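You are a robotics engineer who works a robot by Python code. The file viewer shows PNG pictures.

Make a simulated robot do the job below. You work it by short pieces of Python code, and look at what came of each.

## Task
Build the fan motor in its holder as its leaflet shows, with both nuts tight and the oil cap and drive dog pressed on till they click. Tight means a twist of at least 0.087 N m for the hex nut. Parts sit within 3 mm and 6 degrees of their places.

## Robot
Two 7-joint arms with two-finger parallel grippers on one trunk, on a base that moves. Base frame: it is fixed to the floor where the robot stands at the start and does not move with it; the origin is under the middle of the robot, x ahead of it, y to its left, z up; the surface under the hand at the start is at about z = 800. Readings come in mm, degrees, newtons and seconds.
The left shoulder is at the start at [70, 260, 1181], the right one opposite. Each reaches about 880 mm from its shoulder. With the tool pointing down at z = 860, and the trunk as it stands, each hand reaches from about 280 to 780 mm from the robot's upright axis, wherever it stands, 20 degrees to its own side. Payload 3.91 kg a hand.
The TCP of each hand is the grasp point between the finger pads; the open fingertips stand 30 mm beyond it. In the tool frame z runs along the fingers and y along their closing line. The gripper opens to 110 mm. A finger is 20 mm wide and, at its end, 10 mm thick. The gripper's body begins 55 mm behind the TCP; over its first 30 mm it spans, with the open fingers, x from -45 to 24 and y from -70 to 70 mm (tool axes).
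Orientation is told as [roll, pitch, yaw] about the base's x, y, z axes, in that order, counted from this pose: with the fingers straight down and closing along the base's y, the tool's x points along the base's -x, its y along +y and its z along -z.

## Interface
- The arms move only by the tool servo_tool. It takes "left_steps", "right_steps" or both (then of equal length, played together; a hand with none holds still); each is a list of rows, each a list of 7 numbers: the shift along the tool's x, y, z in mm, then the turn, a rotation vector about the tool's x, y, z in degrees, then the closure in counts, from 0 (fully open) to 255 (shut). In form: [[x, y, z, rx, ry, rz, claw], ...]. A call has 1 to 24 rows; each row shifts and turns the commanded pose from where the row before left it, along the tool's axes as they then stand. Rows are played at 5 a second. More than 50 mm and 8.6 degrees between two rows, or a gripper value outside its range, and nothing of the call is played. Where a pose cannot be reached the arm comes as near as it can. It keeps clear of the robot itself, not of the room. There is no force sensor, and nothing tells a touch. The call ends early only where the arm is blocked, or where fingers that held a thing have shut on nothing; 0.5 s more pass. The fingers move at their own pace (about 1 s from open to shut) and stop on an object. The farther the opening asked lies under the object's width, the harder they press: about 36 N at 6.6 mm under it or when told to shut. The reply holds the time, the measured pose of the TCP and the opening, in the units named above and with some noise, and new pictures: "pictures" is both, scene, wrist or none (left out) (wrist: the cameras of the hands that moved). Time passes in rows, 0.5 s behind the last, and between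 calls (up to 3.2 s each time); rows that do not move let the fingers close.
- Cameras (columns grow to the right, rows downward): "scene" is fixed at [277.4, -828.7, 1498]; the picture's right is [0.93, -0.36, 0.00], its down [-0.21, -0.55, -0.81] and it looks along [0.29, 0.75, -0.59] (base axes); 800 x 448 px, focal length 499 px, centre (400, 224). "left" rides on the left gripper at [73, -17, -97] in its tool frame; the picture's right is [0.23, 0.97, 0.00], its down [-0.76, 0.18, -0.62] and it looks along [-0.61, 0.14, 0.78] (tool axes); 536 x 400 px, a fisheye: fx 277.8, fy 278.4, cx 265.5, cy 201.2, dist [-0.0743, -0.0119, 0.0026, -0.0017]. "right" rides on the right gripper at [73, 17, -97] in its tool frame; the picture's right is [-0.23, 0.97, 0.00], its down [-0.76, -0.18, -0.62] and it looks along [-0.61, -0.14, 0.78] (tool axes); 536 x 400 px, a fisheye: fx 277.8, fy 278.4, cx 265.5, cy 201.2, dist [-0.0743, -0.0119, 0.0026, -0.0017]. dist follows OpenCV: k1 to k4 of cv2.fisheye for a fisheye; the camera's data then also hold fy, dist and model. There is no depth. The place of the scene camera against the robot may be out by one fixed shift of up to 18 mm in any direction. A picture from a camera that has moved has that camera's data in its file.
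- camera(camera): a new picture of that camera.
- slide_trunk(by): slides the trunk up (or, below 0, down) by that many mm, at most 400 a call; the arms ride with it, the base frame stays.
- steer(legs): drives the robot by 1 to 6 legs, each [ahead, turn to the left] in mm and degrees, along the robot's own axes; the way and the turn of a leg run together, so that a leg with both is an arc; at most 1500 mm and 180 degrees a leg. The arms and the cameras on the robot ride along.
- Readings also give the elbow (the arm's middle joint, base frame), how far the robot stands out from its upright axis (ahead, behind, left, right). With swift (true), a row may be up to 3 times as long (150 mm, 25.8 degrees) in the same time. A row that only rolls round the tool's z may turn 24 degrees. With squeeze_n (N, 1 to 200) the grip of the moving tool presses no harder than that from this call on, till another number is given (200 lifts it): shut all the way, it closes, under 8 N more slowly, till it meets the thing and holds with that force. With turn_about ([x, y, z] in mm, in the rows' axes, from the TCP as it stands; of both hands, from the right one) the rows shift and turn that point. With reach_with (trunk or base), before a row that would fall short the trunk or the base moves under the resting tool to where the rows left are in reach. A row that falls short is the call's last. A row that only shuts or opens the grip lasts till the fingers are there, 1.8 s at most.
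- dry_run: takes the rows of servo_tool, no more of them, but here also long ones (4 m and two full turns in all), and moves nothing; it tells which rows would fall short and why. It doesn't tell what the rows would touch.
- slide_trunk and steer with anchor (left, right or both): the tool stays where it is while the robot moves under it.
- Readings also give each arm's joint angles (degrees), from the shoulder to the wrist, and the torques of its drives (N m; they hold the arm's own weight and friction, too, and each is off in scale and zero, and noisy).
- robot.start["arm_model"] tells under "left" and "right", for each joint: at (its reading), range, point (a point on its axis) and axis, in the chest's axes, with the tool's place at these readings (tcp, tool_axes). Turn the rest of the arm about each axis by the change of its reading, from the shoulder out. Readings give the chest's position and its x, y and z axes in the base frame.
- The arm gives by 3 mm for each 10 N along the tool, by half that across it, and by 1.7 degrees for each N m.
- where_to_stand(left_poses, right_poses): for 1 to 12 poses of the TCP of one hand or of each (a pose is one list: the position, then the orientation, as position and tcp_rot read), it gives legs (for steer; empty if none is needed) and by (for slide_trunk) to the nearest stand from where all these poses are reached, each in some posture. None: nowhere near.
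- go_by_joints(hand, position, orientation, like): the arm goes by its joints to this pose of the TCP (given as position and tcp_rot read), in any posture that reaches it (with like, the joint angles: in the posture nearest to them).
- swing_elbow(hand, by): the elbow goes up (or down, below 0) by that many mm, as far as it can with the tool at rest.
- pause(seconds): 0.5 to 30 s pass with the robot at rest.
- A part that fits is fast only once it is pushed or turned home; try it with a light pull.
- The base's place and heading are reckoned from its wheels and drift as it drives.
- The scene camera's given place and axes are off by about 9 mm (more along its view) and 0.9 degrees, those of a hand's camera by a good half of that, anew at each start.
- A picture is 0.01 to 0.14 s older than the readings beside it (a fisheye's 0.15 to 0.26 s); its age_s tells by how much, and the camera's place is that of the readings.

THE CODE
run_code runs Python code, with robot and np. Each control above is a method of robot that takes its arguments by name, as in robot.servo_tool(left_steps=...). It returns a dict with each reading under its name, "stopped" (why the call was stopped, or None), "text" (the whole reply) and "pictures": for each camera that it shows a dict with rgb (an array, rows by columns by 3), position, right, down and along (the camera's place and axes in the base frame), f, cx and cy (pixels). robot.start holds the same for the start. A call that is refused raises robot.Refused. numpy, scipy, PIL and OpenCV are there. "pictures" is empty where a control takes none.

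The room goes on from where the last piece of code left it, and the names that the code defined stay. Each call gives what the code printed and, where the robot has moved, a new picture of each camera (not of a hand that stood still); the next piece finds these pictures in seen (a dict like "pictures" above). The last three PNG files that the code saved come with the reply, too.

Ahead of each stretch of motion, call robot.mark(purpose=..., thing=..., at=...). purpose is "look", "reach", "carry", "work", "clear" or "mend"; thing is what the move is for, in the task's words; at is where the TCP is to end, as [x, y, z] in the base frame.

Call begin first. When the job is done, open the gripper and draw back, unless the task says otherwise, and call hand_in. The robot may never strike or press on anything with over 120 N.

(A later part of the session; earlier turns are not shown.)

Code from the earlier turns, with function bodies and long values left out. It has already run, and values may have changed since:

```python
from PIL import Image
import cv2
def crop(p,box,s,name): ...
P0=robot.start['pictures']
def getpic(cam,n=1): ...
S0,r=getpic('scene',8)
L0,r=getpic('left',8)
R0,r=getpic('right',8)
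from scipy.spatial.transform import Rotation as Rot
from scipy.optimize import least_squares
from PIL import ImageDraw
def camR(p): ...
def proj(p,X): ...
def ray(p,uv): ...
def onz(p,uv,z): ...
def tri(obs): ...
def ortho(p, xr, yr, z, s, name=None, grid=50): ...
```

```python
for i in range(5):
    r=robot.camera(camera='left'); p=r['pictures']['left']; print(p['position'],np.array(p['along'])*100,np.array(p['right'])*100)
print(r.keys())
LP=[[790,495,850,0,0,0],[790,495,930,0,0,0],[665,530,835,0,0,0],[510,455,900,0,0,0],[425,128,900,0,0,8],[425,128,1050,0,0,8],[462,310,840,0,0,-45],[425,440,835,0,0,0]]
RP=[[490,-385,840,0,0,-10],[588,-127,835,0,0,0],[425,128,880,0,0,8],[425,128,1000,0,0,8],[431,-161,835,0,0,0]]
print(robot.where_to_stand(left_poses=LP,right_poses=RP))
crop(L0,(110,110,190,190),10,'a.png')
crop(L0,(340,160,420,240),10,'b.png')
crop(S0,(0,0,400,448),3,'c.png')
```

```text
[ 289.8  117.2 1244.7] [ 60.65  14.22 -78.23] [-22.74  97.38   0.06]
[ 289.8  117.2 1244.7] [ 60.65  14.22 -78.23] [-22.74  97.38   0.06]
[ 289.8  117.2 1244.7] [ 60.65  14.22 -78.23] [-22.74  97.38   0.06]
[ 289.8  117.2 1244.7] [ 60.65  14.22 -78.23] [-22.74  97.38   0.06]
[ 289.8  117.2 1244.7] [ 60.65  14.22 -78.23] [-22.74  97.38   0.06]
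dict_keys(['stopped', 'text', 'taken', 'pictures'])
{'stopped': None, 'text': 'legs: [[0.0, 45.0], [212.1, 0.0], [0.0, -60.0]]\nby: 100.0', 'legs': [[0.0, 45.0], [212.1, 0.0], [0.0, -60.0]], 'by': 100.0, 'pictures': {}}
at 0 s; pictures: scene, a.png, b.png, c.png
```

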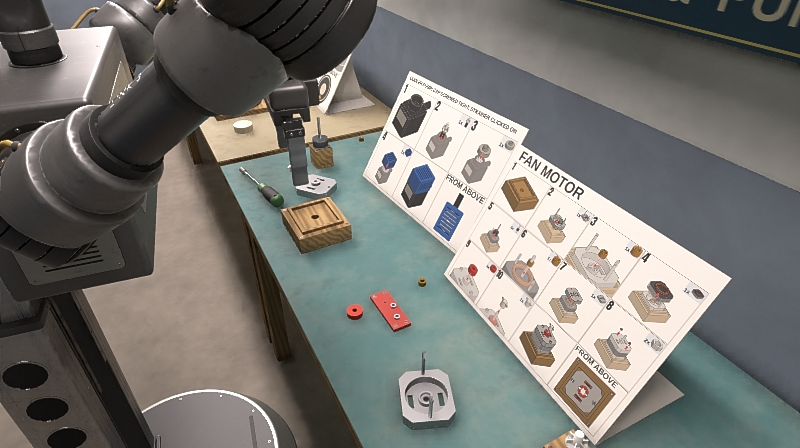

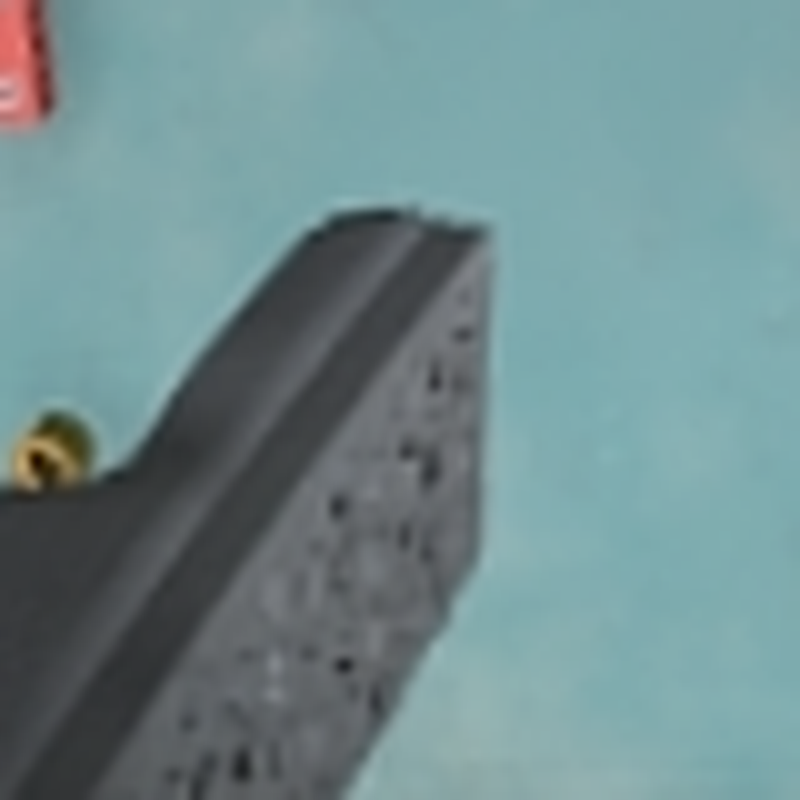

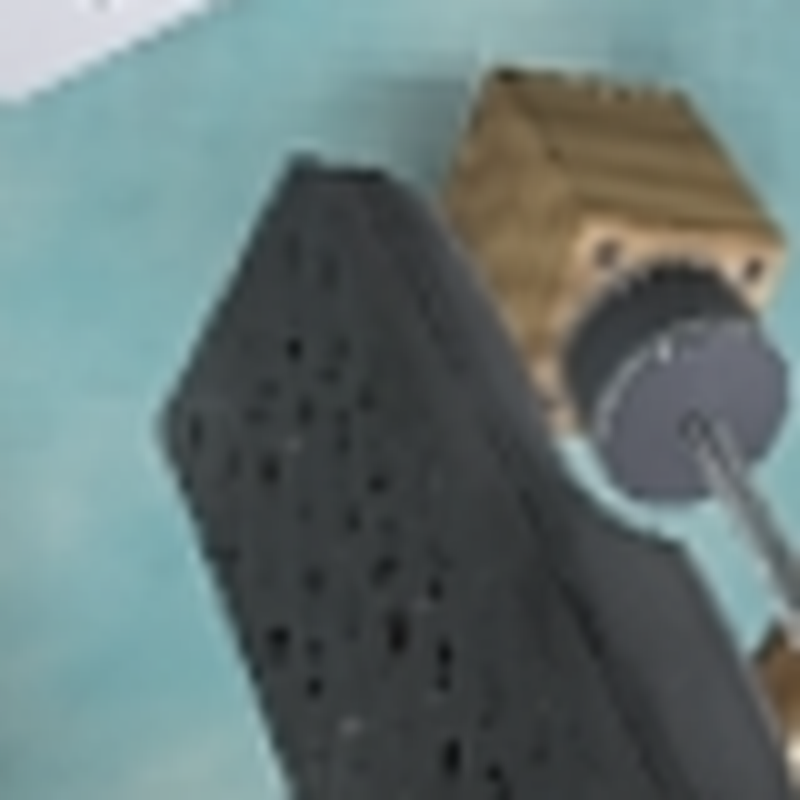

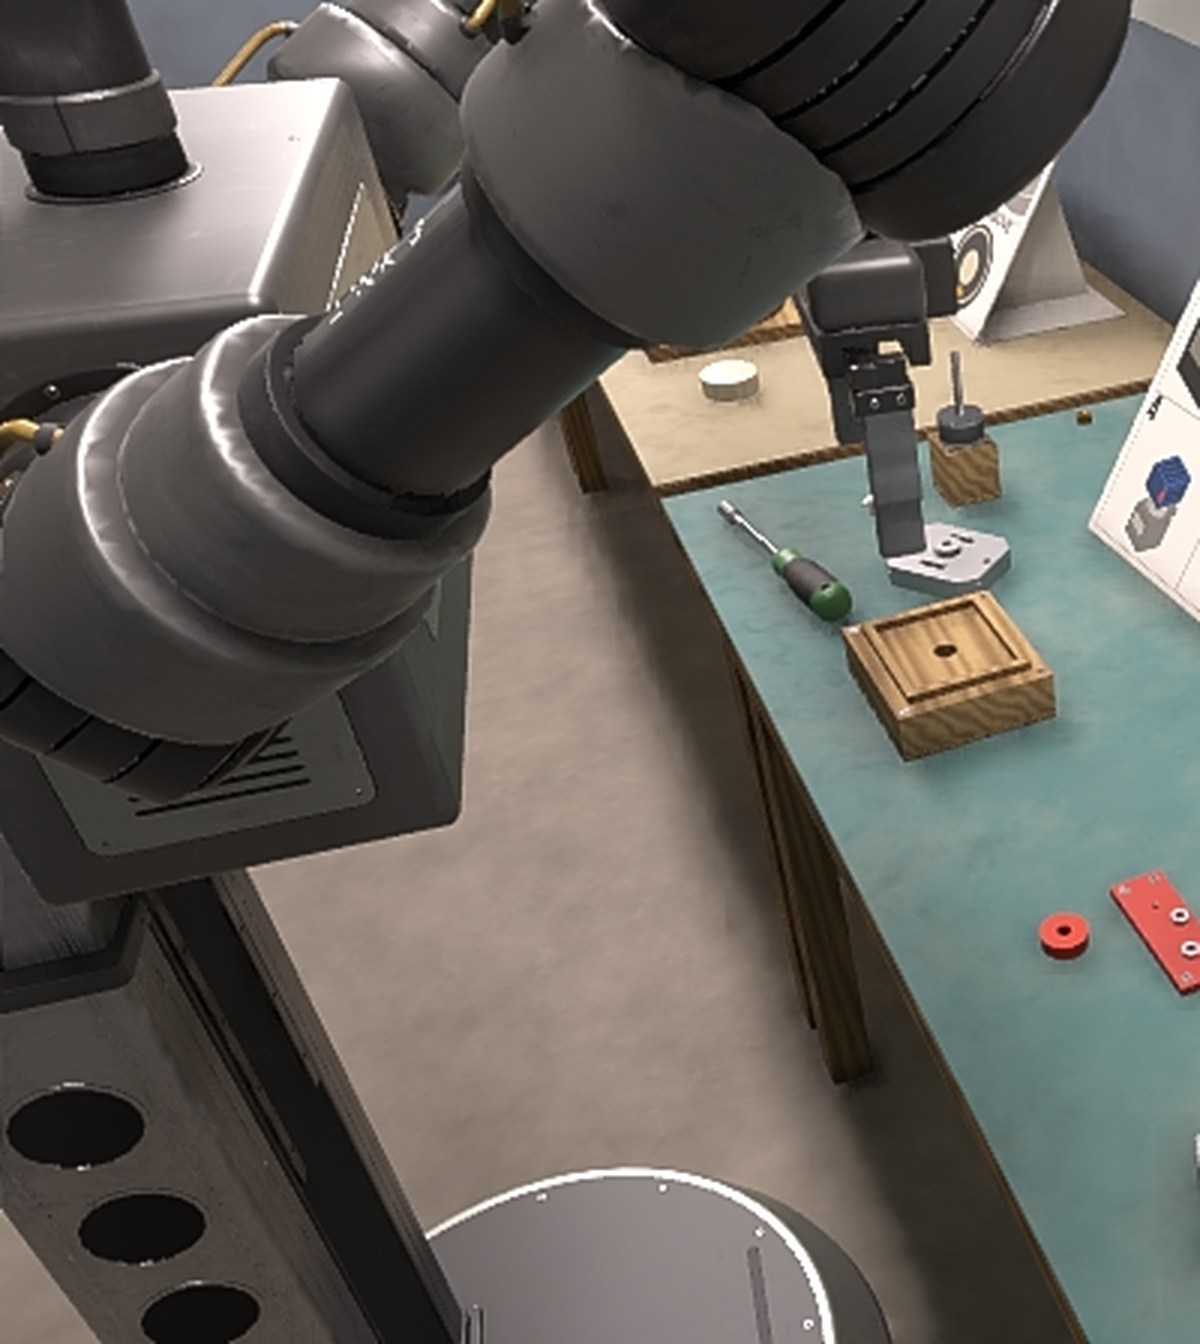

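```python
R_DOWN=np.diag([-1.,1,-1])
def Rrpy(rpy): return Rot.from_euler('xyz',rpy,degrees=True).as_matrix()@R_DOWN
def rpyR(R): return Rot.from_matrix(R@R_DOWN.T).as_euler('xyz',degrees=True)
st=robot.start
def orth(M):
    u,s,v=np.linalg.svd(M); return u@v
NOM={}
for h in ('left','right'):
    p=st['pictures'][h]; R=Rrpy(st[h+'_tcp_rot']); t=np.array(st[h+'_position'])
    NOM[h]=(R.T@(p['position']-t),orth(R.T@camR(p)))
    print(h,NOM[h][0],'\n',NOM[h][1].T*100)
def mkcam(p,pos,Rc):
    q=dict(p); q['position']=pos; q['right'],q['down'],q['along']=Rc.T; return q
FT=np.array([[10,-55.1,30],[-10,-55.1,30],[10,55.1,30],[-10,55.1,30]])
for h,p in (('left',L0),('right',R0)):
    print(proj(mkcam(p,*NOM[h]),FT))
crop(R0,(120,160,200,240),10,'a.png')
crop(R0,(340,110,420,190),10,'b.png')
AM=st['arm_model']
def fk(h,q,full=False):
    m=AM[h]; R=np.eye(3); t=np.zeros(3); pts=[]; axs=[]
    for i in range(7):
        a=np.array(m['axis'][i]); a=a/np.linalg.norm(a); pt=np.array(m['point'][i])
        pts.append(R@pt+t); axs.append(R@a)
        Ri=Rot.from_rotvec(a*np.radians(q[i]-m['at'][i])).as_matrix()
        t=t+R@(pt-Ri@pt); R=R@Ri
    P=R@np.array(m['tcp'])+t; RR=R@np.array(m['tool_axes']).T
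    return (P,RR,np.array(pts),np.array(axs)) if full else (P,RR)
def ik(h,P,R,q0,it=100):
    rg=np.array(AM[h]['range']); q=np.array(q0,float)
    for i in range(it):
        p,r,pts,axs=fk(h,q,True)
        e=np.r_[P-p,200*Rot.from_matrix(R@r.T).as_rotvec()]
        if np.linalg.norm(e)<0.2: break
        J=np.r_[np.cross(axs,p-pts).T,200*axs.T]
        n=np.linalg.norm(e); e2=e*min(1,60/n)
        free=np.ones(7,bool)
        for k in range(3):
            Jf=J*free; dq=np.degrees(Jf.T@np.linalg.solve(Jf@Jf.T+100*np.eye(6),e2))
            bad=((q+dq<rg[:,0])&(q<=rg[:,0]+1e-6))|((q+dq>rg[:,1])&(q>=rg[:,1]-1e-6))
            if not (bad&free).any(): break
            free&=~bad
        q=np.clip(q+dq,rg[:,0],rg[:,1])
    return q,np.linalg.norm(e)
def chest(bx,by,hd,dz):
    return np.array([bx,by,1181.9+dz]),Rot.from_euler('z',hd,degrees=True).as_matrix()
def reach(h,pose,stand,q0=None):
    c,Rc=chest(*stand)
    return ik(h,Rc.T@(np.array(pose[:3])-c),Rc.T@Rrpy(pose[3:]),AM[h]['at'] if q0 is None else q0)
for stand in [(0,0,0,0),(100,0,0,0),(130,0,0,50)]:
    print(stand)
    for h,PP in (('left',LP),('right',RP)):
        for po in PP:
            q,e=reach(h,po,stand); print(h,po,q.round(0),round(e,1))
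```

```text
left [ 72.13 -17.   -97.83] 
 [[ 22.74  97.38  -0.1 ]
 [-76.3   17.75 -62.16]
 [-60.51  14.22  78.33]]
right [ 71.8   18.34 -96.64] 
 [[-22.65  97.4    0.08]
 [-76.12 -17.65 -62.4 ]
 [-60.77 -14.2   78.14]]
[[166.71 126.38]
 [164.9  158.73]
 [364.32 167.12]
 [351.16 194.53]]
[[163.7  167.41]
 [177.04 194.84]
 [362.45 126.3 ]
 [364.33 158.9 ]]
(0, 0, 0, 0)
left [790, 495, 850, 0, 0, 0] [  74.   29. -147.    2.   30.   72. -172.] 149.1
left [790, 495, 930, 0, 0, 0] [  81.   30. -147.    2.   32.   81. -172.] 141.2
left [665, 530, 835, 0, 0, 0] [ 104.   30. -147.   84.  -51.   -9. -172.] 201.4
left [510, 455, 900, 0, 0, 0] [ 118.   35. -147.  121.  -62.  -14. -172.] 127.0
left [425, 128, 900, 0, 0, 8] [  96.   19. -102.  120.  -79.   -0. -162.] 0.0
left [425, 128, 1050, 0, 0, 8] [ 114.   21.  -93.  122.  -83.   22. -161.] 0.1
left [462, 310, 840, 0, 0, -45] [  99.   16. -138.  144.  -84.  -44. -172.] 129.0
left [425, 440, 835, 0, 0, 0] [ 109.   38. -147.  130.  -63.  -25. -172.] 98.8
right [490, -385, 840, 0, 0, -10] [ 112.   32. -147.  115.  -52.   -8. -172.] 73.5
right [588, -127, 835, 0, 0, 0] [ 108.   -1. -147.   87.  -34.   16. -172.] 38.5
right [425, 128, 880, 0, 0, 8] [ 103.  -22. -116.   82.  -61.   16. -172.] 0.0
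right [425, 128, 1000, 0, 0, 8] [ 116.  -19. -106.   85.  -67.   26. -172.] 0.0
right [431, -161, 835, 0, 0, 0] [ 110.   10. -143.  119.  -38.   -3. -172.] 0.1
(100, 0, 0, 0)
left [790, 495, 850, 0, 0, 0] [ 105.   27. -147.   81.  -47.   -3. -172.] 194.1
left [790, 495, 930, 0, 0, 0] [ 115.   29. -147.   87.  -51.   -1. -172.] 194.8
left [665, 530, 835, 0, 0, 0] [ 107.   35. -147.  105.  -62.  -21. -172.] 174.6
left [510, 455, 900, 0, 0, 0] [ 109.   52. -127.  139.  -84.  -19. -172.] 96.7
left [425, 128, 900, 0, 0, 8] [  95.   14. -101.  142.  -80.   -4. -136.] 0.0
left [425, 128, 1050, 0, 0, 8] [ 115.   19.  -85.  144.  -78.   25. -134.] 0.1
left [462, 310, 840, 0, 0, -45] [  93.   15. -136.  144.  -84.  -36. -172.] 91.4
left [425, 440, 835, 0, 0, 0] [  95.   55. -125.  144.  -84.  -29. -172.] 69.7
right [490, -385, 840, 0, 0, -10] [  90.   53. -110.  134.  -84.  -19. -172.] 49.2
right [588, -127, 835, 0, 0, 0] [ 111.    1. -147.  106.  -32.    8. -172.] 4.0
right [425, 128, 880, 0, 0, 8] [  95.  -23. -103.   98.  -75.    3. -158.] 0.1
right [425, 128, 1000, 0, 0, 8] [ 113.  -20.  -94.  101.  -73.   19. -154.] 0.0
right [431, -161, 835, 0, 0, 0] [  98.   15. -124.  137.  -62.  -17. -155.] 0.0
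(130, 0, 0, 50)
left [790, 495, 850, 0, 0, 0] [ 101.   27. -147.   83.  -48.   -8. -172.] 187.4
left [790, 495, 930, 0, 0, 0] [ 110.   29. -147.   91.  -53.   -7. -172.] 186.0
left [665, 530, 835, 0, 0, 0] [ 100.   35. -147.  105.  -61.  -26. -172.] 168.7
left [510, 455, 900, 0, 0, 0] [ 100.   53. -127.  139.  -84.  -27. -172.] 90.3
left [425, 128, 900, 0, 0, 8] [ 106.   -0. -133.  141.  -48.  -19. -134.] 0.0
left [425, 128, 1050, 0, 0, 8] [ 150.   -9. -147.  144.   -9.    9. -140.] 13.2
left [462, 310, 840, 0, 0, -45] [  85.   15. -141.  144.  -84.  -48. -172.] 75.8
left [425, 440, 835, 0, 0, 0] [  83.   55. -125.  143.  -84.  -40. -172.] 68.3
right [490, -385, 840, 0, 0, -10] [  80.   53. -108.  133.  -84.  -27. -172.] 48.5
right [588, -127, 835, 0, 0, 0] [ 104.    1. -147.  107.  -32.   -0. -172.] 1.4
right [425, 128, 880, 0, 0, 8] [  81.  -23. -100.   97.  -84.   -9. -158.] 3.3
right [425, 128, 1000, 0, 0, 8] [ 101.  -23.  -91.  104.  -82.    8. -150.] 1.2
right [431, -161, 835, 0, 0, 0] [  97.    4. -142.  135.  -44.  -28. -154.] 0.1
at 0 s; pictures: a.png, b.png
```

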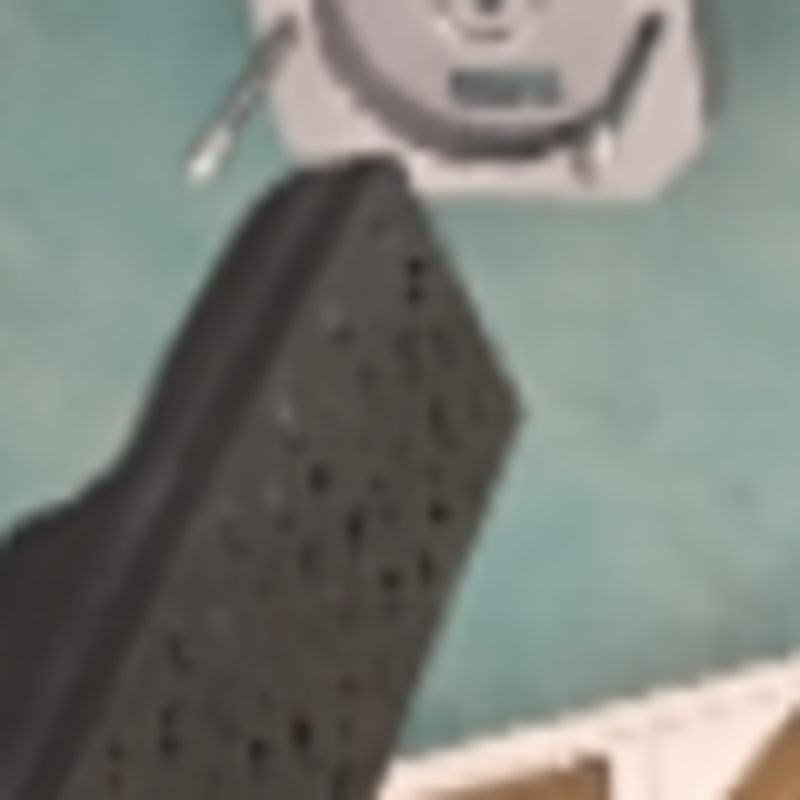

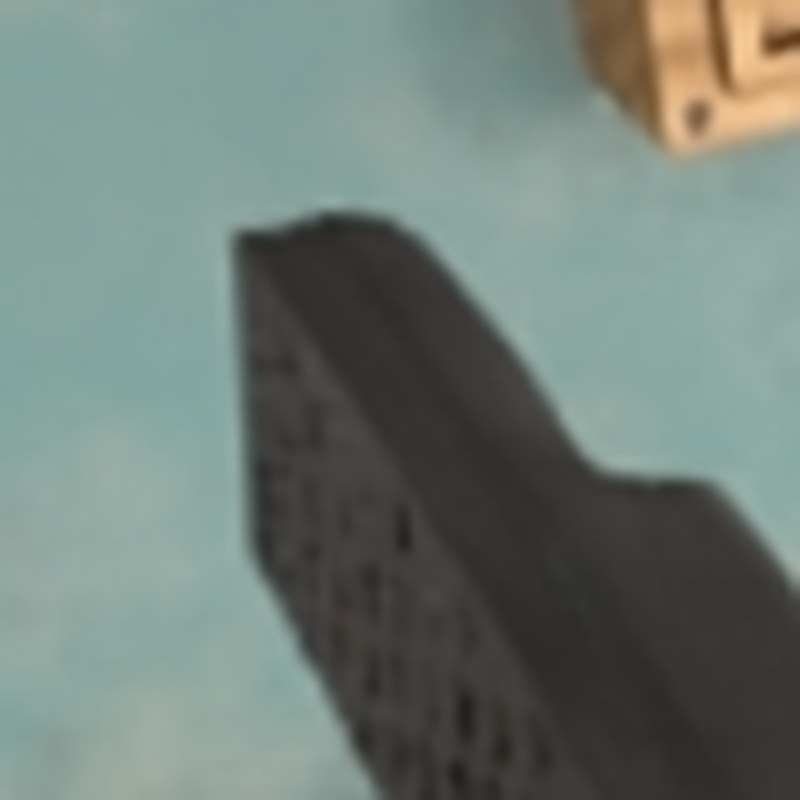

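```python
print('leg foot',onz(S0,np.array([[279,360],[291,358]]),0))
print('base rim', onz(S0,np.array([[207,389],[290,430],[145,412]]),300))
print('board corners',onz(S0,np.array([[362.5,175.5],[444,274],[596,444]]),800))
# board top corners: lie in the vertical plane through the foot corner, square to the foot edge
def topc(foot,dirn,uv):
    d=ray(S0,np.array(uv,float)); o=S0['position']; n=np.array([dirn[0],dirn[1],0.]); return o+d*((np.array(foot)-o)@n)/(d@n)
print(topc([607,318,800],[0.223,-0.975],[409,70]),topc([645,-130,800],[0.11,-0.99],[521,144]))
ortho(L0,(700,880),(400,580),835,5,'a.png',20)
# leaflet rectified
src=np.float32([[521,144],[731.5,278],[596,444],[444,274]]); dst=np.float32([[0,0],[1400,0],[1400,1180],[0,1180]])
H=cv2.getPerspectiveTransform(src,dst)
Image.fromarray(cv2.warpPerspective(S0['rgb'],H,(1400,1180),flags=cv2.INTER_LANCZOS4)).save('b.png')
ortho(R0,(400,560),(-460,-300),822,6,'c.png',20)
```

```text
leg foot [[291.28 455.65   0.  ]
 [334.66 448.82   0.  ]]
base rim [[ 82.16 170.06 300.  ]
 [275.31 -38.26 300.  ]
 [-78.32 154.41 300.  ]]
board corners [[ 608.8   316.58  800.  ]
 [ 645.12 -131.05  800.  ]
 [ 694.57 -553.62  800.  ]]
[ 757.92  352.52 1062.8 ] [ 799.65 -112.82 1064.09]
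at 0 s; pictures: a.png, b.png, c.png
```

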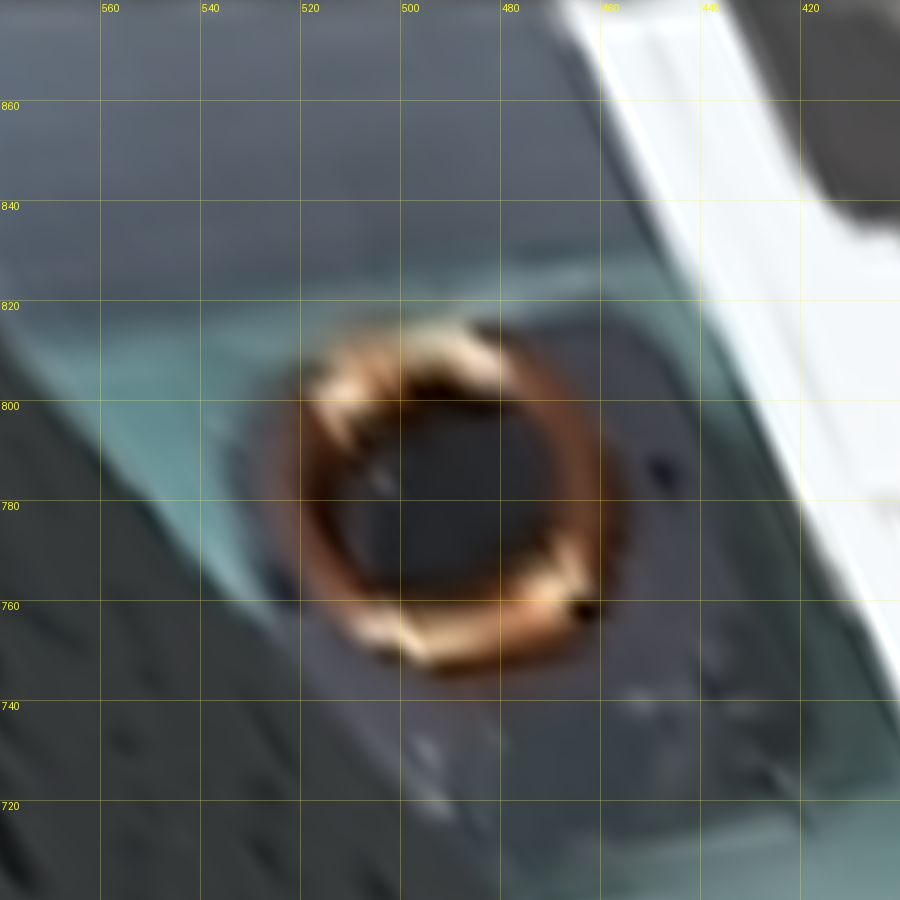

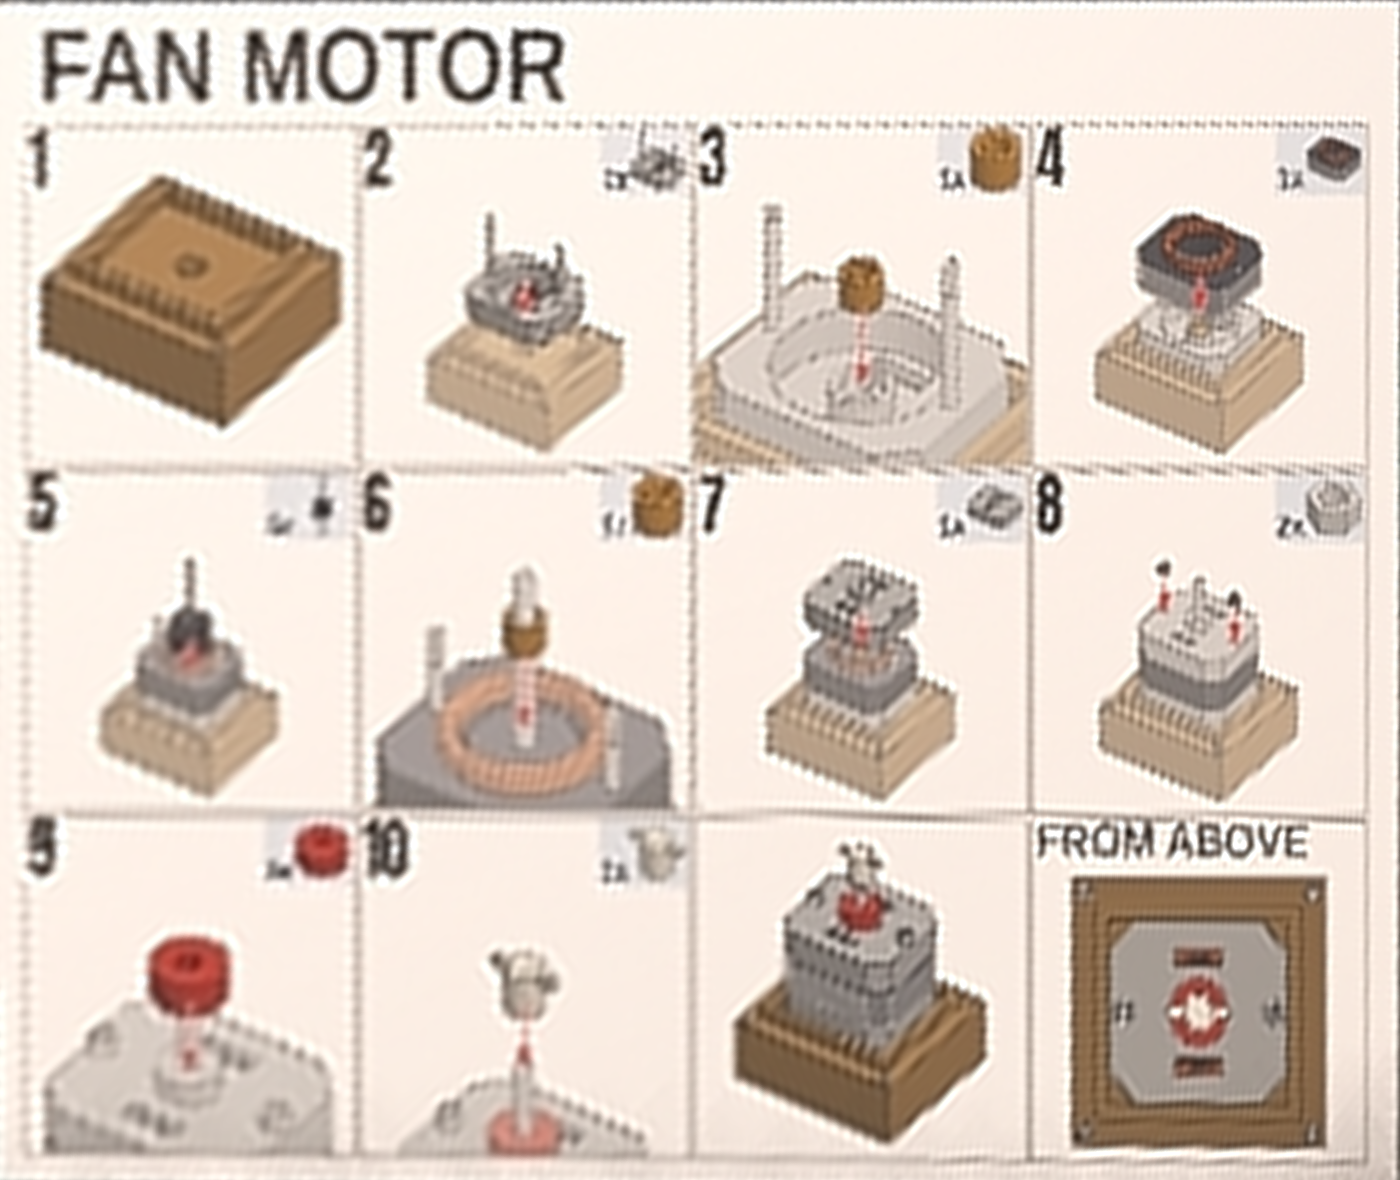

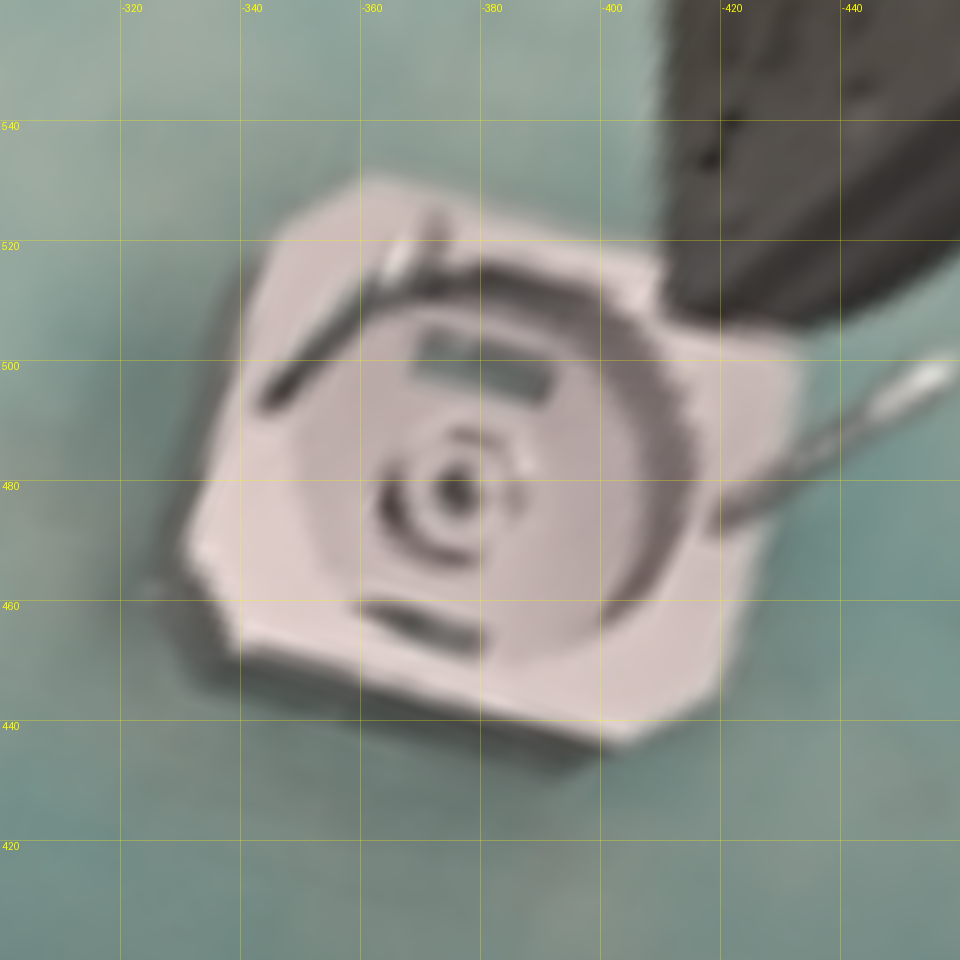

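```python
LP=[[770,478,840,0,0,110],[770,478,940,0,0,110],[665,530,833,0,0,100],[510,455,930,0,0,98],[510,455,1020,0,0,98],[425,128,890,0,0,98],[425,128,1050,0,0,98],[462,310,835,0,0,136],[462,310,990,0,0,136],[425,440,835,0,0,98],[425,440,980,0,0,98]]
RP=[[482,-381,840,0,0,-105],[588,-127,833,0,0,-82],[425,128,875,0,0,-82],[425,128,1020,0,0,-82],[431,-161,835,0,0,-82],[431,-161,950,0,0,-82],[420,166,950,0,0,-20],[420,166,950,0,0,-260],[430,90,950,0,0,-20],[430,90,950,0,0,-260]]
print(robot.where_to_stand(left_poses=LP,right_poses=RP)['text'])
def ikbest(h,pose,stand,q0=None):
    c,Rc=chest(*stand); P=Rc.T@(np.array(pose[:3])-c); R=Rc.T@Rrpy(pose[3:]); rg=np.array(AM[h]['range']); mid=rg.mean(1); hw=(rg[:,1]-rg[:,0])/2
    def f(q):
        p,r=fk(h,q); return np.r_[P-p,200*Rot.from_matrix(R@r.T).as_rotvec(),1.0*((q-mid)/hw)**3]
    best=None
    for s in ([[100,20,-110,110,-60,0,-80],[100,20,-110,110,-60,0,80]] if q0 is None else [q0]):
        o=least_squares(f,s,bounds=(rg[:,0],rg[:,1]),max_nfev=40)
        if best is None or o.cost<best.cost: best=o
    return best.x,np.linalg.norm(best.fun[:6])
for stand in [(150,150,-15,100),(150,130,-10,50),(170,100,-10,50)]:
    print(stand)
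    for h,PP in (('left',LP),('right',RP)):
        for po in PP:
            q,e=ikbest(h,po,stand); print(h,po,q.round(0),round(e,1))
```

```text
legs: [[0.0, 63.4], [167.7, 0.0], [0.0, -63.4]]
by: -100.0
(150, 150, -15, 100)
left [770, 478, 840, 0, 0, 110] [  78.   52. -109.   77.  -61.   -1. -119.] 0.0
left [770, 478, 940, 0, 0, 110] [  97.   55. -118.   87.  -67.    5. -113.] 0.0
left [665, 530, 833, 0, 0, 100] [  71.   68. -104.   98.  -60.  -11. -127.] 0.0
left [510, 455, 930, 0, 0, 98] [ 107.   64. -144.  144.  -59.  -25.  -88.] 0.1
left [510, 455, 1020, 0, 0, 98] [ 132.   67. -147.  144.  -67.    1.  -89.] 30.5
left [425, 128, 890, 0, 0, 98] [  88.   -8. -122.  129.  -66.  -21.  -24.] 0.0
left [425, 128, 1050, 0, 0, 98] [ 117.   -6. -108.  142.  -56.    2.  -13.] 0.0
left [462, 310, 835, 0, 0, 136] [  76.   28. -129.  137.  -65.  -41.  -15.] 0.0
left [462, 310, 990, 0, 0, 136] [ 116.   17. -147.  144.  -38.   -9.  -14.] 49.1
left [425, 440, 835, 0, 0, 98] [  57.   64. -114.  142.  -63.  -49.  -89.] 0.0
left [425, 440, 980, 0, 0, 98] [ 115.   70. -147.  144.  -59.   -7.  -93.] 75.2
right [482, -381, 840, 0, 0, -105] [  79.   55. -111.   96.  -61.   -9. -141.] 0.0
right [588, -127, 833, 0, 0, -82] [  82.   17. -118.   91.  -60.   -8. -129.] 0.0
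right [425, 128, 875, 0, 0, -82] [  84.  -19. -117.  111.  -69.  -14.  -74.] 0.0
right [425, 128, 1020, 0, 0, -82] [ 110.  -18. -105.  124.  -61.    4.  -62.] 0.0
right [431, -161, 835, 0, 0, -82] [  79.   32. -120.  123.  -63.  -27. -116.] 0.0
right [431, -161, 950, 0, 0, -82] [ 100.   30. -124.  137.  -64.  -15. -102.] 0.0
right [420, 166, 950, 0, 0, -20] [  90.  -23. -105.  113.  -77.   -6. -129.] 0.0
right [420, 166, 950, 0, 0, -260] [  90.  -23. -105.  113.  -77.   -6.  111.] 0.0
right [430, 90, 950, 0, 0, -20] [  98.  -14. -114.  124.  -64.   -7. -130.] 0.0
right [430, 90, 950, 0, 0, -260] [  98.  -14. -113.  124.  -64.   -7.  110.] 0.0
(150, 130, -10, 50)
left [770, 478, 840, 0, 0, 110] [  88.   47. -115.   76.  -63.    5. -119.] 0.0
left [770, 478, 940, 0, 0, 110] [ 105.   48. -124.   84.  -68.   12. -114.] 0.0
left [665, 530, 833, 0, 0, 100] [  84.   65. -110.   99.  -65.   -6. -127.] 0.0
left [510, 455, 930, 0, 0, 98] [ 121.   61. -147.  144.  -60.  -13.  -90.] 3.6
left [510, 455, 1020, 0, 0, 98] [ 142.   61. -147.  144.  -66.   11.  -90.] 20.7
left [425, 128, 890, 0, 0, 98] [  97.   -9. -118.  134.  -64.  -15.  -23.] 0.0
left [425, 128, 1050, 0, 0, 98] [ 125.   -2. -102.  142.  -54.   11.  -18.] 0.0
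left [462, 310, 835, 0, 0, 136] [  87.   25. -131.  143.  -64.  -35.  -14.] 0.0
left [462, 310, 990, 0, 0, 136] [ 128.   17. -147.  144.  -35.    3.  -19.] 49.3
left [425, 440, 835, 0, 0, 98] [  91.   57. -147.  144.  -48.  -40.  -92.] 11.8
left [425, 440, 980, 0, 0, 98] [ 130.   66. -147.  144.  -64.    8.  -93.] 75.6
right [482, -381, 840, 0, 0, -105] [  86.   64. -112.  108.  -66.  -10. -132.] 0.0
right [588, -127, 833, 0, 0, -82] [  89.   22. -119.  103.  -62.   -7. -118.] 0.0
right [425, 128, 875, 0, 0, -82] [  93.  -19. -114.  118.  -67.   -9.  -63.] 0.0
right [425, 128, 1020, 0, 0, -82] [ 119.  -15. -101.  127.  -58.   11.  -56.] 0.0
right [431, -161, 835, 0, 0, -82] [  87.   32. -124.  134.  -64.  -26. -101.] 0.0
right [431, -161, 950, 0, 0, -82] [ 121.   20. -147.  144.  -39.  -11.  -96.] 6.3
right [420, 166, 950, 0, 0, -20] [ 104.  -23. -104.  118.  -67.    3. -120.] 0.0
right [420, 166, 950, 0, 0, -260] [ 104.  -23. -104.  118.  -67.    3.  120.] 0.0
right [430, 90, 950, 0, 0, -20] [ 107.  -13. -109.  129.  -61.   -1. -121.] 0.0
right [430, 90, 950, 0, 0, -260] [ 107.  -13. -109.  129.  -62.   -1.  119.] 0.0
(170, 100, -10, 50)
left [770, 478, 840, 0, 0, 110] [  87.   52. -114.   80.  -64.    3. -121.] 0.0
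left [770, 478, 940, 0, 0, 110] [ 106.   53. -124.   88.  -69.   10. -116.] 0.0
left [665, 530, 833, 0, 0, 100] [  82.   70. -108.  100.  -65.   -7. -131.] 0.0
left [510, 455, 930, 0, 0, 98] [ 124.   71. -147.  144.  -66.  -11.  -97.] 9.7
left [510, 455, 1020, 0, 0, 98] [ 147.   72. -147.  144.  -76.   14.  -97.] 27.7
left [425, 128, 890, 0, 0, 98] [  97.  -11. -121.  141.  -63.  -20.  -16.] 0.0
left [425, 128, 1050, 0, 0, 98] [ 158.  -21. -137.  144.   -1.    9.  -25.] 15.4
left [462, 310, 835, 0, 0, 136] [  92.   23. -147.  144.  -47.  -40.  -21.] 7.7
left [462, 310, 990, 0, 0, 136] [ 126.   26. -147.  144.  -39.    6.  -26.] 68.8
left [425, 440, 835, 0, 0, 98] [  91.   69. -147.  144.  -48.  -40. -104.] 13.7
left [425, 440, 980, 0, 0, 98] [ 137.   81. -147.  144.  -76.   11. -103.] 80.4
right [482, -381, 840, 0, 0, -105] [  85.   64. -112.  116.  -66.  -13. -125.] 0.0
right [588, -127, 833, 0, 0, -82] [  89.   19. -119.  107.  -62.   -9. -112.] 0.0
right [425, 128, 875, 0, 0, -82] [  87.  -23. -109.  115.  -75.  -10.  -61.] 0.0
right [425, 128, 1020, 0, 0, -82] [120. -21. -99. 124. -58.  12. -52.] 0.0
right [431, -161, 835, 0, 0, -82] [  87.   24. -127.  138.  -64.  -29.  -90.] 0.0
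right [431, -161, 950, 0, 0, -82] [ 121.   12. -147.  144.  -34.  -10.  -89.] 20.3
right [420, 166, 950, 0, 0, -20] [  90.  -23.  -93.  116.  -84.   -2. -122.] 14.3
right [420, 166, 950, 0, 0, -260] [ 90. -23. -93. 116. -84.  -2. 118.] 14.3
right [430, 90, 950, 0, 0, -20] [ 107.  -19. -107.  128.  -62.   -0. -116.] 0.0
right [430, 90, 950, 0, 0, -260] [ 107.  -19. -107.  128.  -63.   -0.  124.] 0.0
at 0 s; pictures: scene
```

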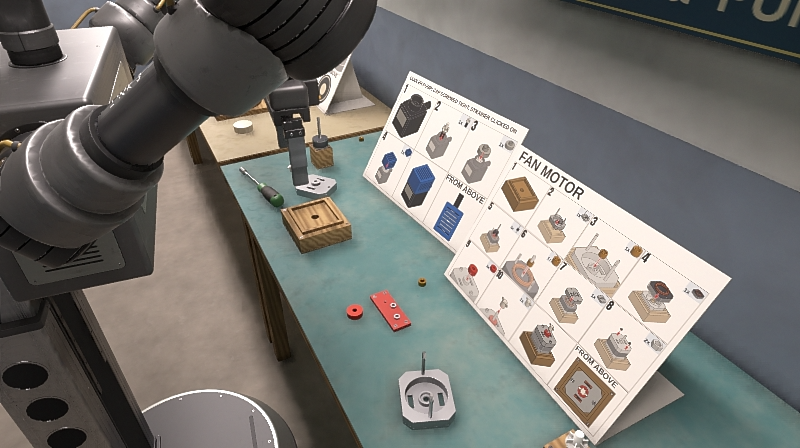

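```python
for stand in [(75,150,0,0),(80,0,0,0),(80,60,0,0),(100,10,10,0)]:
    print(stand)
    for h,PP in (('left',LP),('right',RP)):
        for po in PP:
            q,e=ikbest(h,po,stand); print(h,po,q.round(0),round(e,1))
```

```text
(75, 150, 0, 0)
left [770, 478, 840, 0, 0, 110] [  91.   11. -140.   33.  -58.   41. -126.] 0.0
left [770, 478, 940, 0, 0, 110] [ 103.   12. -141.   41.  -63.   44. -126.] 0.0
left [665, 530, 833, 0, 0, 100] [  95.   37. -121.   75.  -64.   11. -130.] 0.0
left [510, 455, 930, 0, 0, 98] [ 114.   44. -123.  125.  -67.    5.  -95.] 0.0
left [510, 455, 1020, 0, 0, 98] [ 129.   43. -124.  126.  -69.   19.  -94.] 0.0
left [425, 128, 890, 0, 0, 98] [ 105.   -9. -112.  116.  -62.    3.  -49.] 0.0
left [425, 128, 1050, 0, 0, 98] [ 128.   -4. -103.  119.  -58.   26.  -46.] 0.0
left [462, 310, 835, 0, 0, 136] [  97.   19. -121.  126.  -63.  -11.  -32.] 0.0
left [462, 310, 990, 0, 0, 136] [ 121.   22. -115.  134.  -61.   12.  -25.] 0.0
left [425, 440, 835, 0, 0, 98] [  97.   44. -123.  136.  -66.  -17.  -84.] 0.0
left [425, 440, 980, 0, 0, 98] [ 138.   34. -147.  144.  -46.    6.  -80.] 1.4
right [482, -381, 840, 0, 0, -105] [  96.   74. -114.  103.  -72.   -3. -136.] 0.0
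right [588, -127, 833, 0, 0, -82] [  97.   34. -120.  101.  -63.    1. -123.] 0.0
right [425, 128, 875, 0, 0, -82] [ 103.   -4. -115.  122.  -61.   -2.  -65.] 0.0
right [425, 128, 1020, 0, 0, -82] [ 124.    1. -105.  126.  -58.   19.  -62.] 0.0
right [431, -161, 835, 0, 0, -82] [  97.   48. -123.  135.  -67.  -16. -106.] 0.0
right [431, -161, 950, 0, 0, -82] [ 120.   48. -125.  143.  -68.    3.  -99.] 0.0
right [420, 166, 950, 0, 0, -20] [ 115.   -7. -109.  121.  -59.   10. -123.] 0.0
right [420, 166, 950, 0, 0, -260] [ 114.   -7. -108.  121.  -60.   10.  117.] 0.0
right [430, 90, 950, 0, 0, -20] [ 115.    4. -112.  130.  -59.    7. -127.] 0.0
right [430, 90, 950, 0, 0, -260] [ 115.    4. -112.  130.  -59.    7.  113.] 0.0
(80, 0, 0, 0)
left [770, 478, 840, 0, 0, 110] [  87.   19. -147.   20.  -53.   50. -139.] 10.7
left [770, 478, 940, 0, 0, 110] [  98.   20. -147.   25.  -65.   51. -146.] 10.4
left [665, 530, 833, 0, 0, 100] [  95.   44. -127.   58.  -62.   21. -152.] 0.0
left [510, 455, 930, 0, 0, 98] [ 118.   64. -127.  115.  -75.    6. -124.] 0.0
left [510, 455, 1020, 0, 0, 98] [ 137.   60. -135.  115.  -78.   18. -124.] 0.0
left [425, 128, 890, 0, 0, 98] [ 106.   12. -119.  136.  -60.   -6.  -53.] 0.0
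left [425, 128, 1050, 0, 0, 98] [ 130.   18. -107.  139.  -59.   22.  -51.] 0.0
left [462, 310, 835, 0, 0, 136] [  97.   47. -121.  130.  -66.  -13.  -56.] 0.0
left [462, 310, 990, 0, 0, 136] [ 126.   47. -124.  138.  -69.   12.  -48.] 0.0
left [425, 440, 835, 0, 0, 98] [  93.   73. -115.  127.  -72.  -12. -120.] 0.0
left [425, 440, 980, 0, 0, 98] [ 135.   72. -131.  135.  -83.   11. -113.] 0.0
right [482, -381, 840, 0, 0, -105] [  97.   58. -119.  122.  -68.   -8. -104.] 0.0
right [588, -127, 833, 0, 0, -82] [  96.   14. -119.   98.  -62.    3. -105.] 0.0
right [425, 128, 875, 0, 0, -82] [  99.  -23. -108.   95.  -68.    6.  -70.] 0.0
right [425, 128, 1020, 0, 0, -82] [ 125.  -20. -103.  100.  -59.   27.  -64.] 0.0
right [431, -161, 835, 0, 0, -82] [  97.   17. -123.  133.  -62.  -15.  -78.] 0.0
right [431, -161, 950, 0, 0, -82] [ 117.   19. -117.  141.  -60.    3.  -72.] 0.0
right [420, 166, 950, 0, 0, -20] [ 100.  -23.  -92.   92.  -81.    8. -135.] 13.2
right [420, 166, 950, 0, 0, -260] [100. -23. -92.  91. -81.   8. 105.] 13.2
right [430, 90, 950, 0, 0, -20] [ 114.  -17. -108.  107.  -60.   15. -126.] 0.0
right [430, 90, 950, 0, 0, -260] [ 113.  -17. -106.  107.  -61.   15.  114.] 0.0
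(80, 60, 0, 0)
left [770, 478, 840, 0, 0, 110] [  87.   15. -147.   22.  -56.   50. -135.] 0.5
left [770, 478, 940, 0, 0, 110] [  99.   16. -147.   29.  -66.   51. -140.] 0.1
left [665, 530, 833, 0, 0, 100] [  95.   43. -123.   68.  -63.   15. -143.] 0.0
left [510, 455, 930, 0, 0, 98] [ 116.   57. -126.  121.  -72.    5. -112.] 0.0
left [510, 455, 1020, 0, 0, 98] [ 134.   55. -131.  122.  -75.   18. -111.] 0.0
left [425, 128, 890, 0, 0, 98] [ 106.    2. -116.  130.  -61.   -3.  -49.] 0.0
left [425, 128, 1050, 0, 0, 98] [ 129.    9. -104.  132.  -58.   23.  -47.] 0.0
left [462, 310, 835, 0, 0, 136] [  97.   36. -122.  130.  -65.  -13.  -44.] 0.0
left [462, 310, 990, 0, 0, 136] [ 124.   37. -120.  139.  -65.   12.  -37.] 0.0
left [425, 440, 835, 0, 0, 98] [  96.   63. -120.  133.  -70.  -14. -105.] 0.0
left [425, 440, 980, 0, 0, 98] [ 131.   62. -128.  142.  -75.   11.  -97.] 0.0
right [482, -381, 840, 0, 0, -105] [  97.   66. -117.  117.  -70.   -7. -117.] 0.0
right [588, -127, 833, 0, 0, -82] [  97.   22. -120.  101.  -62.    1. -111.] 0.0
right [425, 128, 875, 0, 0, -82] [ 102.  -16. -111.  108.  -63.    4.  -65.] 0.0
right [425, 128, 1020, 0, 0, -82] [ 124.  -12. -103.  112.  -58.   23.  -62.] 0.0
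right [431, -161, 835, 0, 0, -82] [  97.   29. -124.  136.  -64.  -17.  -87.] 0.0
right [431, -161, 950, 0, 0, -82] [ 119.   29. -122.  144.  -60.    2.  -80.] 0.0
right [420, 166, 950, 0, 0, -20] [ 115.  -20. -107.  105.  -60.   16. -124.] 0.0
right [420, 166, 950, 0, 0, -260] [ 113.  -19. -106.  105.  -62.   15.  115.] 0.0
right [430, 90, 950, 0, 0, -20] [ 115.   -9. -109.  118.  -59.   12. -124.] 0.0
right [430, 90, 950, 0, 0, -260] [ 114.   -9. -108.  118.  -60.   11.  116.] 0.0
(100, 10, 10, 0)
left [770, 478, 840, 0, 0, 110] [  87.    8. -147.   20.  -51.   48. -135.] 22.8
left [770, 478, 940, 0, 0, 110] [  97.    8. -147.   24.  -60.   51. -140.] 20.6
left [665, 530, 833, 0, 0, 100] [  94.   28. -131.   51.  -60.   26. -150.] 0.0
left [510, 455, 930, 0, 0, 98] [ 114.   48. -125.  111.  -69.    9. -122.] 0.0
left [510, 455, 1020, 0, 0, 98] [ 129.   46. -130.  112.  -71.   20. -122.] 0.0
left [425, 128, 890, 0, 0, 98] [ 106.    1. -115.  130.  -61.   -3.  -58.] 0.0
left [425, 128, 1050, 0, 0, 98] [ 129.    8. -104.  132.  -58.   23.  -56.] 0.0
left [462, 310, 835, 0, 0, 136] [  97.   33. -121.  125.  -64.  -10.  -56.] 0.0
left [462, 310, 990, 0, 0, 136] [ 122.   34. -120.  132.  -65.   13.  -49.] 0.0
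left [425, 440, 835, 0, 0, 98] [  96.   56. -119.  124.  -68.  -10. -117.] 0.0
left [425, 440, 980, 0, 0, 98] [ 127.   56. -127.  132.  -73.   11. -111.] 0.0
right [482, -381, 840, 0, 0, -105] [  90.   79. -110.  132.  -75.  -13. -104.] 0.0
right [588, -127, 833, 0, 0, -82] [  97.   29. -120.  114.  -63.   -5.  -96.] 0.0
right [425, 128, 875, 0, 0, -82] [ 102.  -15. -111.  110.  -63.    3.  -54.] 0.0
right [425, 128, 1020, 0, 0, -82] [ 124.  -11. -103.  114.  -58.   23.  -50.] 0.0
right [431, -161, 835, 0, 0, -82] [ 106.   15. -147.  144.  -41.  -26.  -70.] 4.3
right [431, -161, 950, 0, 0, -82] [ 131.   16. -147.  144.  -34.    4.  -73.] 35.7
right [420, 166, 950, 0, 0, -20] [ 114.  -18. -107.  106.  -60.   15. -115.] 0.0
right [420, 166, 950, 0, 0, -260] [ 113.  -18. -106.  106.  -62.   15.  125.] 0.0
right [430, 90, 950, 0, 0, -20] [ 115.   -8. -108.  121.  -59.   10. -112.] 0.0
right [430, 90, 950, 0, 0, -260] [ 114.   -8. -107.  121.  -60.   10.  128.] 0.0
at 0 s; pictures: none, as the robot has not moved
```

```python
print(robot.dry_run(right_steps=[[0,0,100,0,0,0,0]]))
robot.mark(purpose="reach",thing="stand from where the holder and all motor parts are in reach",at=[437,-14,1163])
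r=robot.steer(legs=[[0,60],[168,0],[0,-60]])
print(r['text'])
print(r.keys())
```

```text
{'stopped': None, 'text': 'every row is in reach', 'every row is in reach': '', 'pictures': {}}
clock: 6.9
left_position: [450.3, 267.6, 1147.0]
left_tcp_rot: [-0.2, 0.0, -1.0]
left_opening: 110.3
left_joint angles: [126.3, 23.1, -83.1, 128.8, -83.7, 39.1, -160.0]
left_joint torques: [17.02, -0.62, 5.31, -6.65, -0.12, -0.02, 0.05]
left_elbow: [448.4, 515.1, 1398.1]
right_position: [436.0, -23.3, 1162.5]
right_tcp_rot: [0.1, 0.0, -0.9]
right_opening: 110.0
right_joint angles: [129.5, 27.5, -82.8, 131.1, -83.7, 42.7, -161.6]
right_joint torques: [13.95, -1.79, 6.24, -3.35, 0.01, 0.06, -0.11]
right_elbow: [416.8, -273.3, 1407.1]
trunk travel left (down, up): [-691.0, 249.0]
robot x, y, heading: [84.6, 139.1, -0.9]
stands out: [437.0, 284.0, 447.0, 471.0]
chest position: [85.9, 140.3, 1181.1]
chest axes: [[0.9999, -0.0167, -0.0002], [0.0167, 0.9999, -0.0007], [0.0002, 0.0007, 1.0]]
dict_keys(['stopped', 'text', 'clock', 'left_position', 'left_tcp_rot', 'left_opening', 'left_joint angles', 'left_joint torques', 'left_elbow', 'right_position', 'right_tcp_rot', 'right_opening', 'right_joint angles', 'right_joint torques', 'right_elbow', 'trunk travel left (down, up)', 'robot x, y, heading', 'stands out', 'chest position', 'chest axes', 'pictures'])
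at 7 s; pictures: scene, right, left
```

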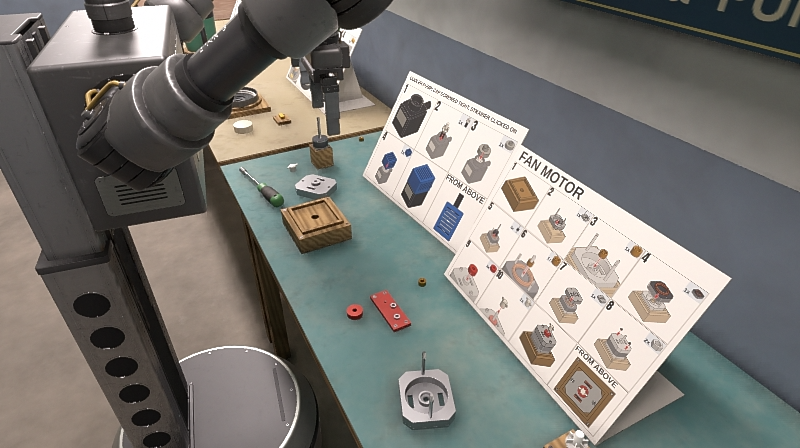

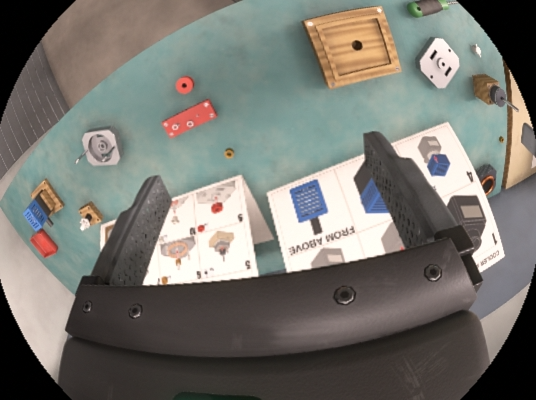

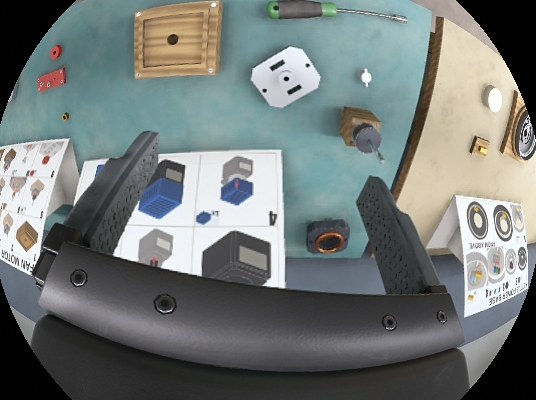

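```python
LAST=r
for h in ('left','right'):
    p=seen[h]; print(h,p['position'],p['along']*100,p['right']*100)
S1,_=getpic('scene',6); L1,_=getpic('left',8); R1,_=getpic('right',8)
for h,p in (('left',L1),('right',R1)):
    print(h,p['position'],p['along']*100,p['right']*100)
    R=Rrpy(r[h+'_tcp_rot']); t=np.array(r[h+'_position'])
    print(R.T@(p['position']-t),'\n',(orth(R.T@camR(p))).T*100)
    P,RR=fk(h,r[h+'_joint angles']); Rc=np.array(r['chest axes']).T
    print('fk',Rc@P+r['chest position'],rpyR(orth(Rc@RR)))
from scipy.ndimage import map_coordinates, gaussian_filter
def samp(img,uv):
    return np.stack([map_coordinates(img[...,c],[uv[...,1],uv[...,0]],order=3,mode='nearest') for c in range(3)],-1)
def edge_find(img,uv,n,w=3,step=0.25):
    s=np.arange(-w,w+1e-6,step)
    pr=samp(img.astype(float),uv[:,None,:]+s[None,:,None]*n[:,None,:])
    g=np.linalg.norm(np.gradient(pr,axis=1),axis=-1)/step
    from scipy.ndimage import gaussian_filter1d
    g=gaussian_filter1d(g,1.5,axis=1)
    k=np.argmax(g,1); kk=np.clip(k,1,len(s)-2); i=np.arange(len(k))
    a,b,c=g[i,kk-1],g[i,kk],g[i,kk+1]
    off=s[kk]+step*0.5*(a-c)/np.minimum(a-2*b+c,-1e-9)
    ok=(k>0)&(k<len(s)-1)
    return uv+off[:,None]*n,np.where(ok,b,0)
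obsF={'left':np.array([(158.8,132.0),(157.5,165.5),(369,175.3),(355.5,202)]),'right':np.array([(159,175),(172,201),(363,132.5),(364.5,164.5)])}
for h,p in (('left',L1),('right',R1)):
    def f(x): return (proj(mkcam(p,x[:3],NOM[h][1]),FT)-obsF[h]).ravel()
    o=least_squares(f,NOM[h][0]); print(h,o.x,o.fun)
ortho(L1,(250,900),(0,700),800,2,'a.png')
ortho(R1,(250,750),(-500,400),800,1.6,'b.png')
```

```text
left [ 376.5  253.4 1244.1] [ 60.68  13.36 -78.36] [-21.32  97.7    0.14]
right [ 363.6   -3.9 1261.1] [ 60.51 -15.07 -78.18] [24.31 97.    0.11]
left [ 376.5  253.4 1244.1] [ 60.68  13.36 -78.36] [-21.32  97.7    0.14]
[ 73.54 -15.82 -97.05] 
 [[ 23.02  97.31  -0.48]
 [-76.27  17.74 -62.2 ]
 [-60.44  14.69  78.3 ]]
fk [ 450.32  267.64 1146.57] [ 0.03  0.06 -0.98]
right [ 363.6   -3.9 1261.1] [ 60.51 -15.07 -78.18] [24.31 97.    0.11]
[ 72.7   18.43 -98.57] 
 [[-22.78  97.37   0.06]
 [-76.11 -17.77 -62.38]
 [-60.73 -14.26  78.16]]
fk [ 435.96  -24.29 1162.88] [ 0.12 -0.12 -0.91]
left [ 70.62 -16.04 -87.63] [ 0.04 -0.34  0.19  0.25  0.31 -0.84 -0.55  1.01]
right [ 72.23  20.   -91.06] [-0.4  -0.91  0.64  0.72 -0.21 -0.56 -0.    0.8 ]
at 7 s; pictures: a.png, b.png
```

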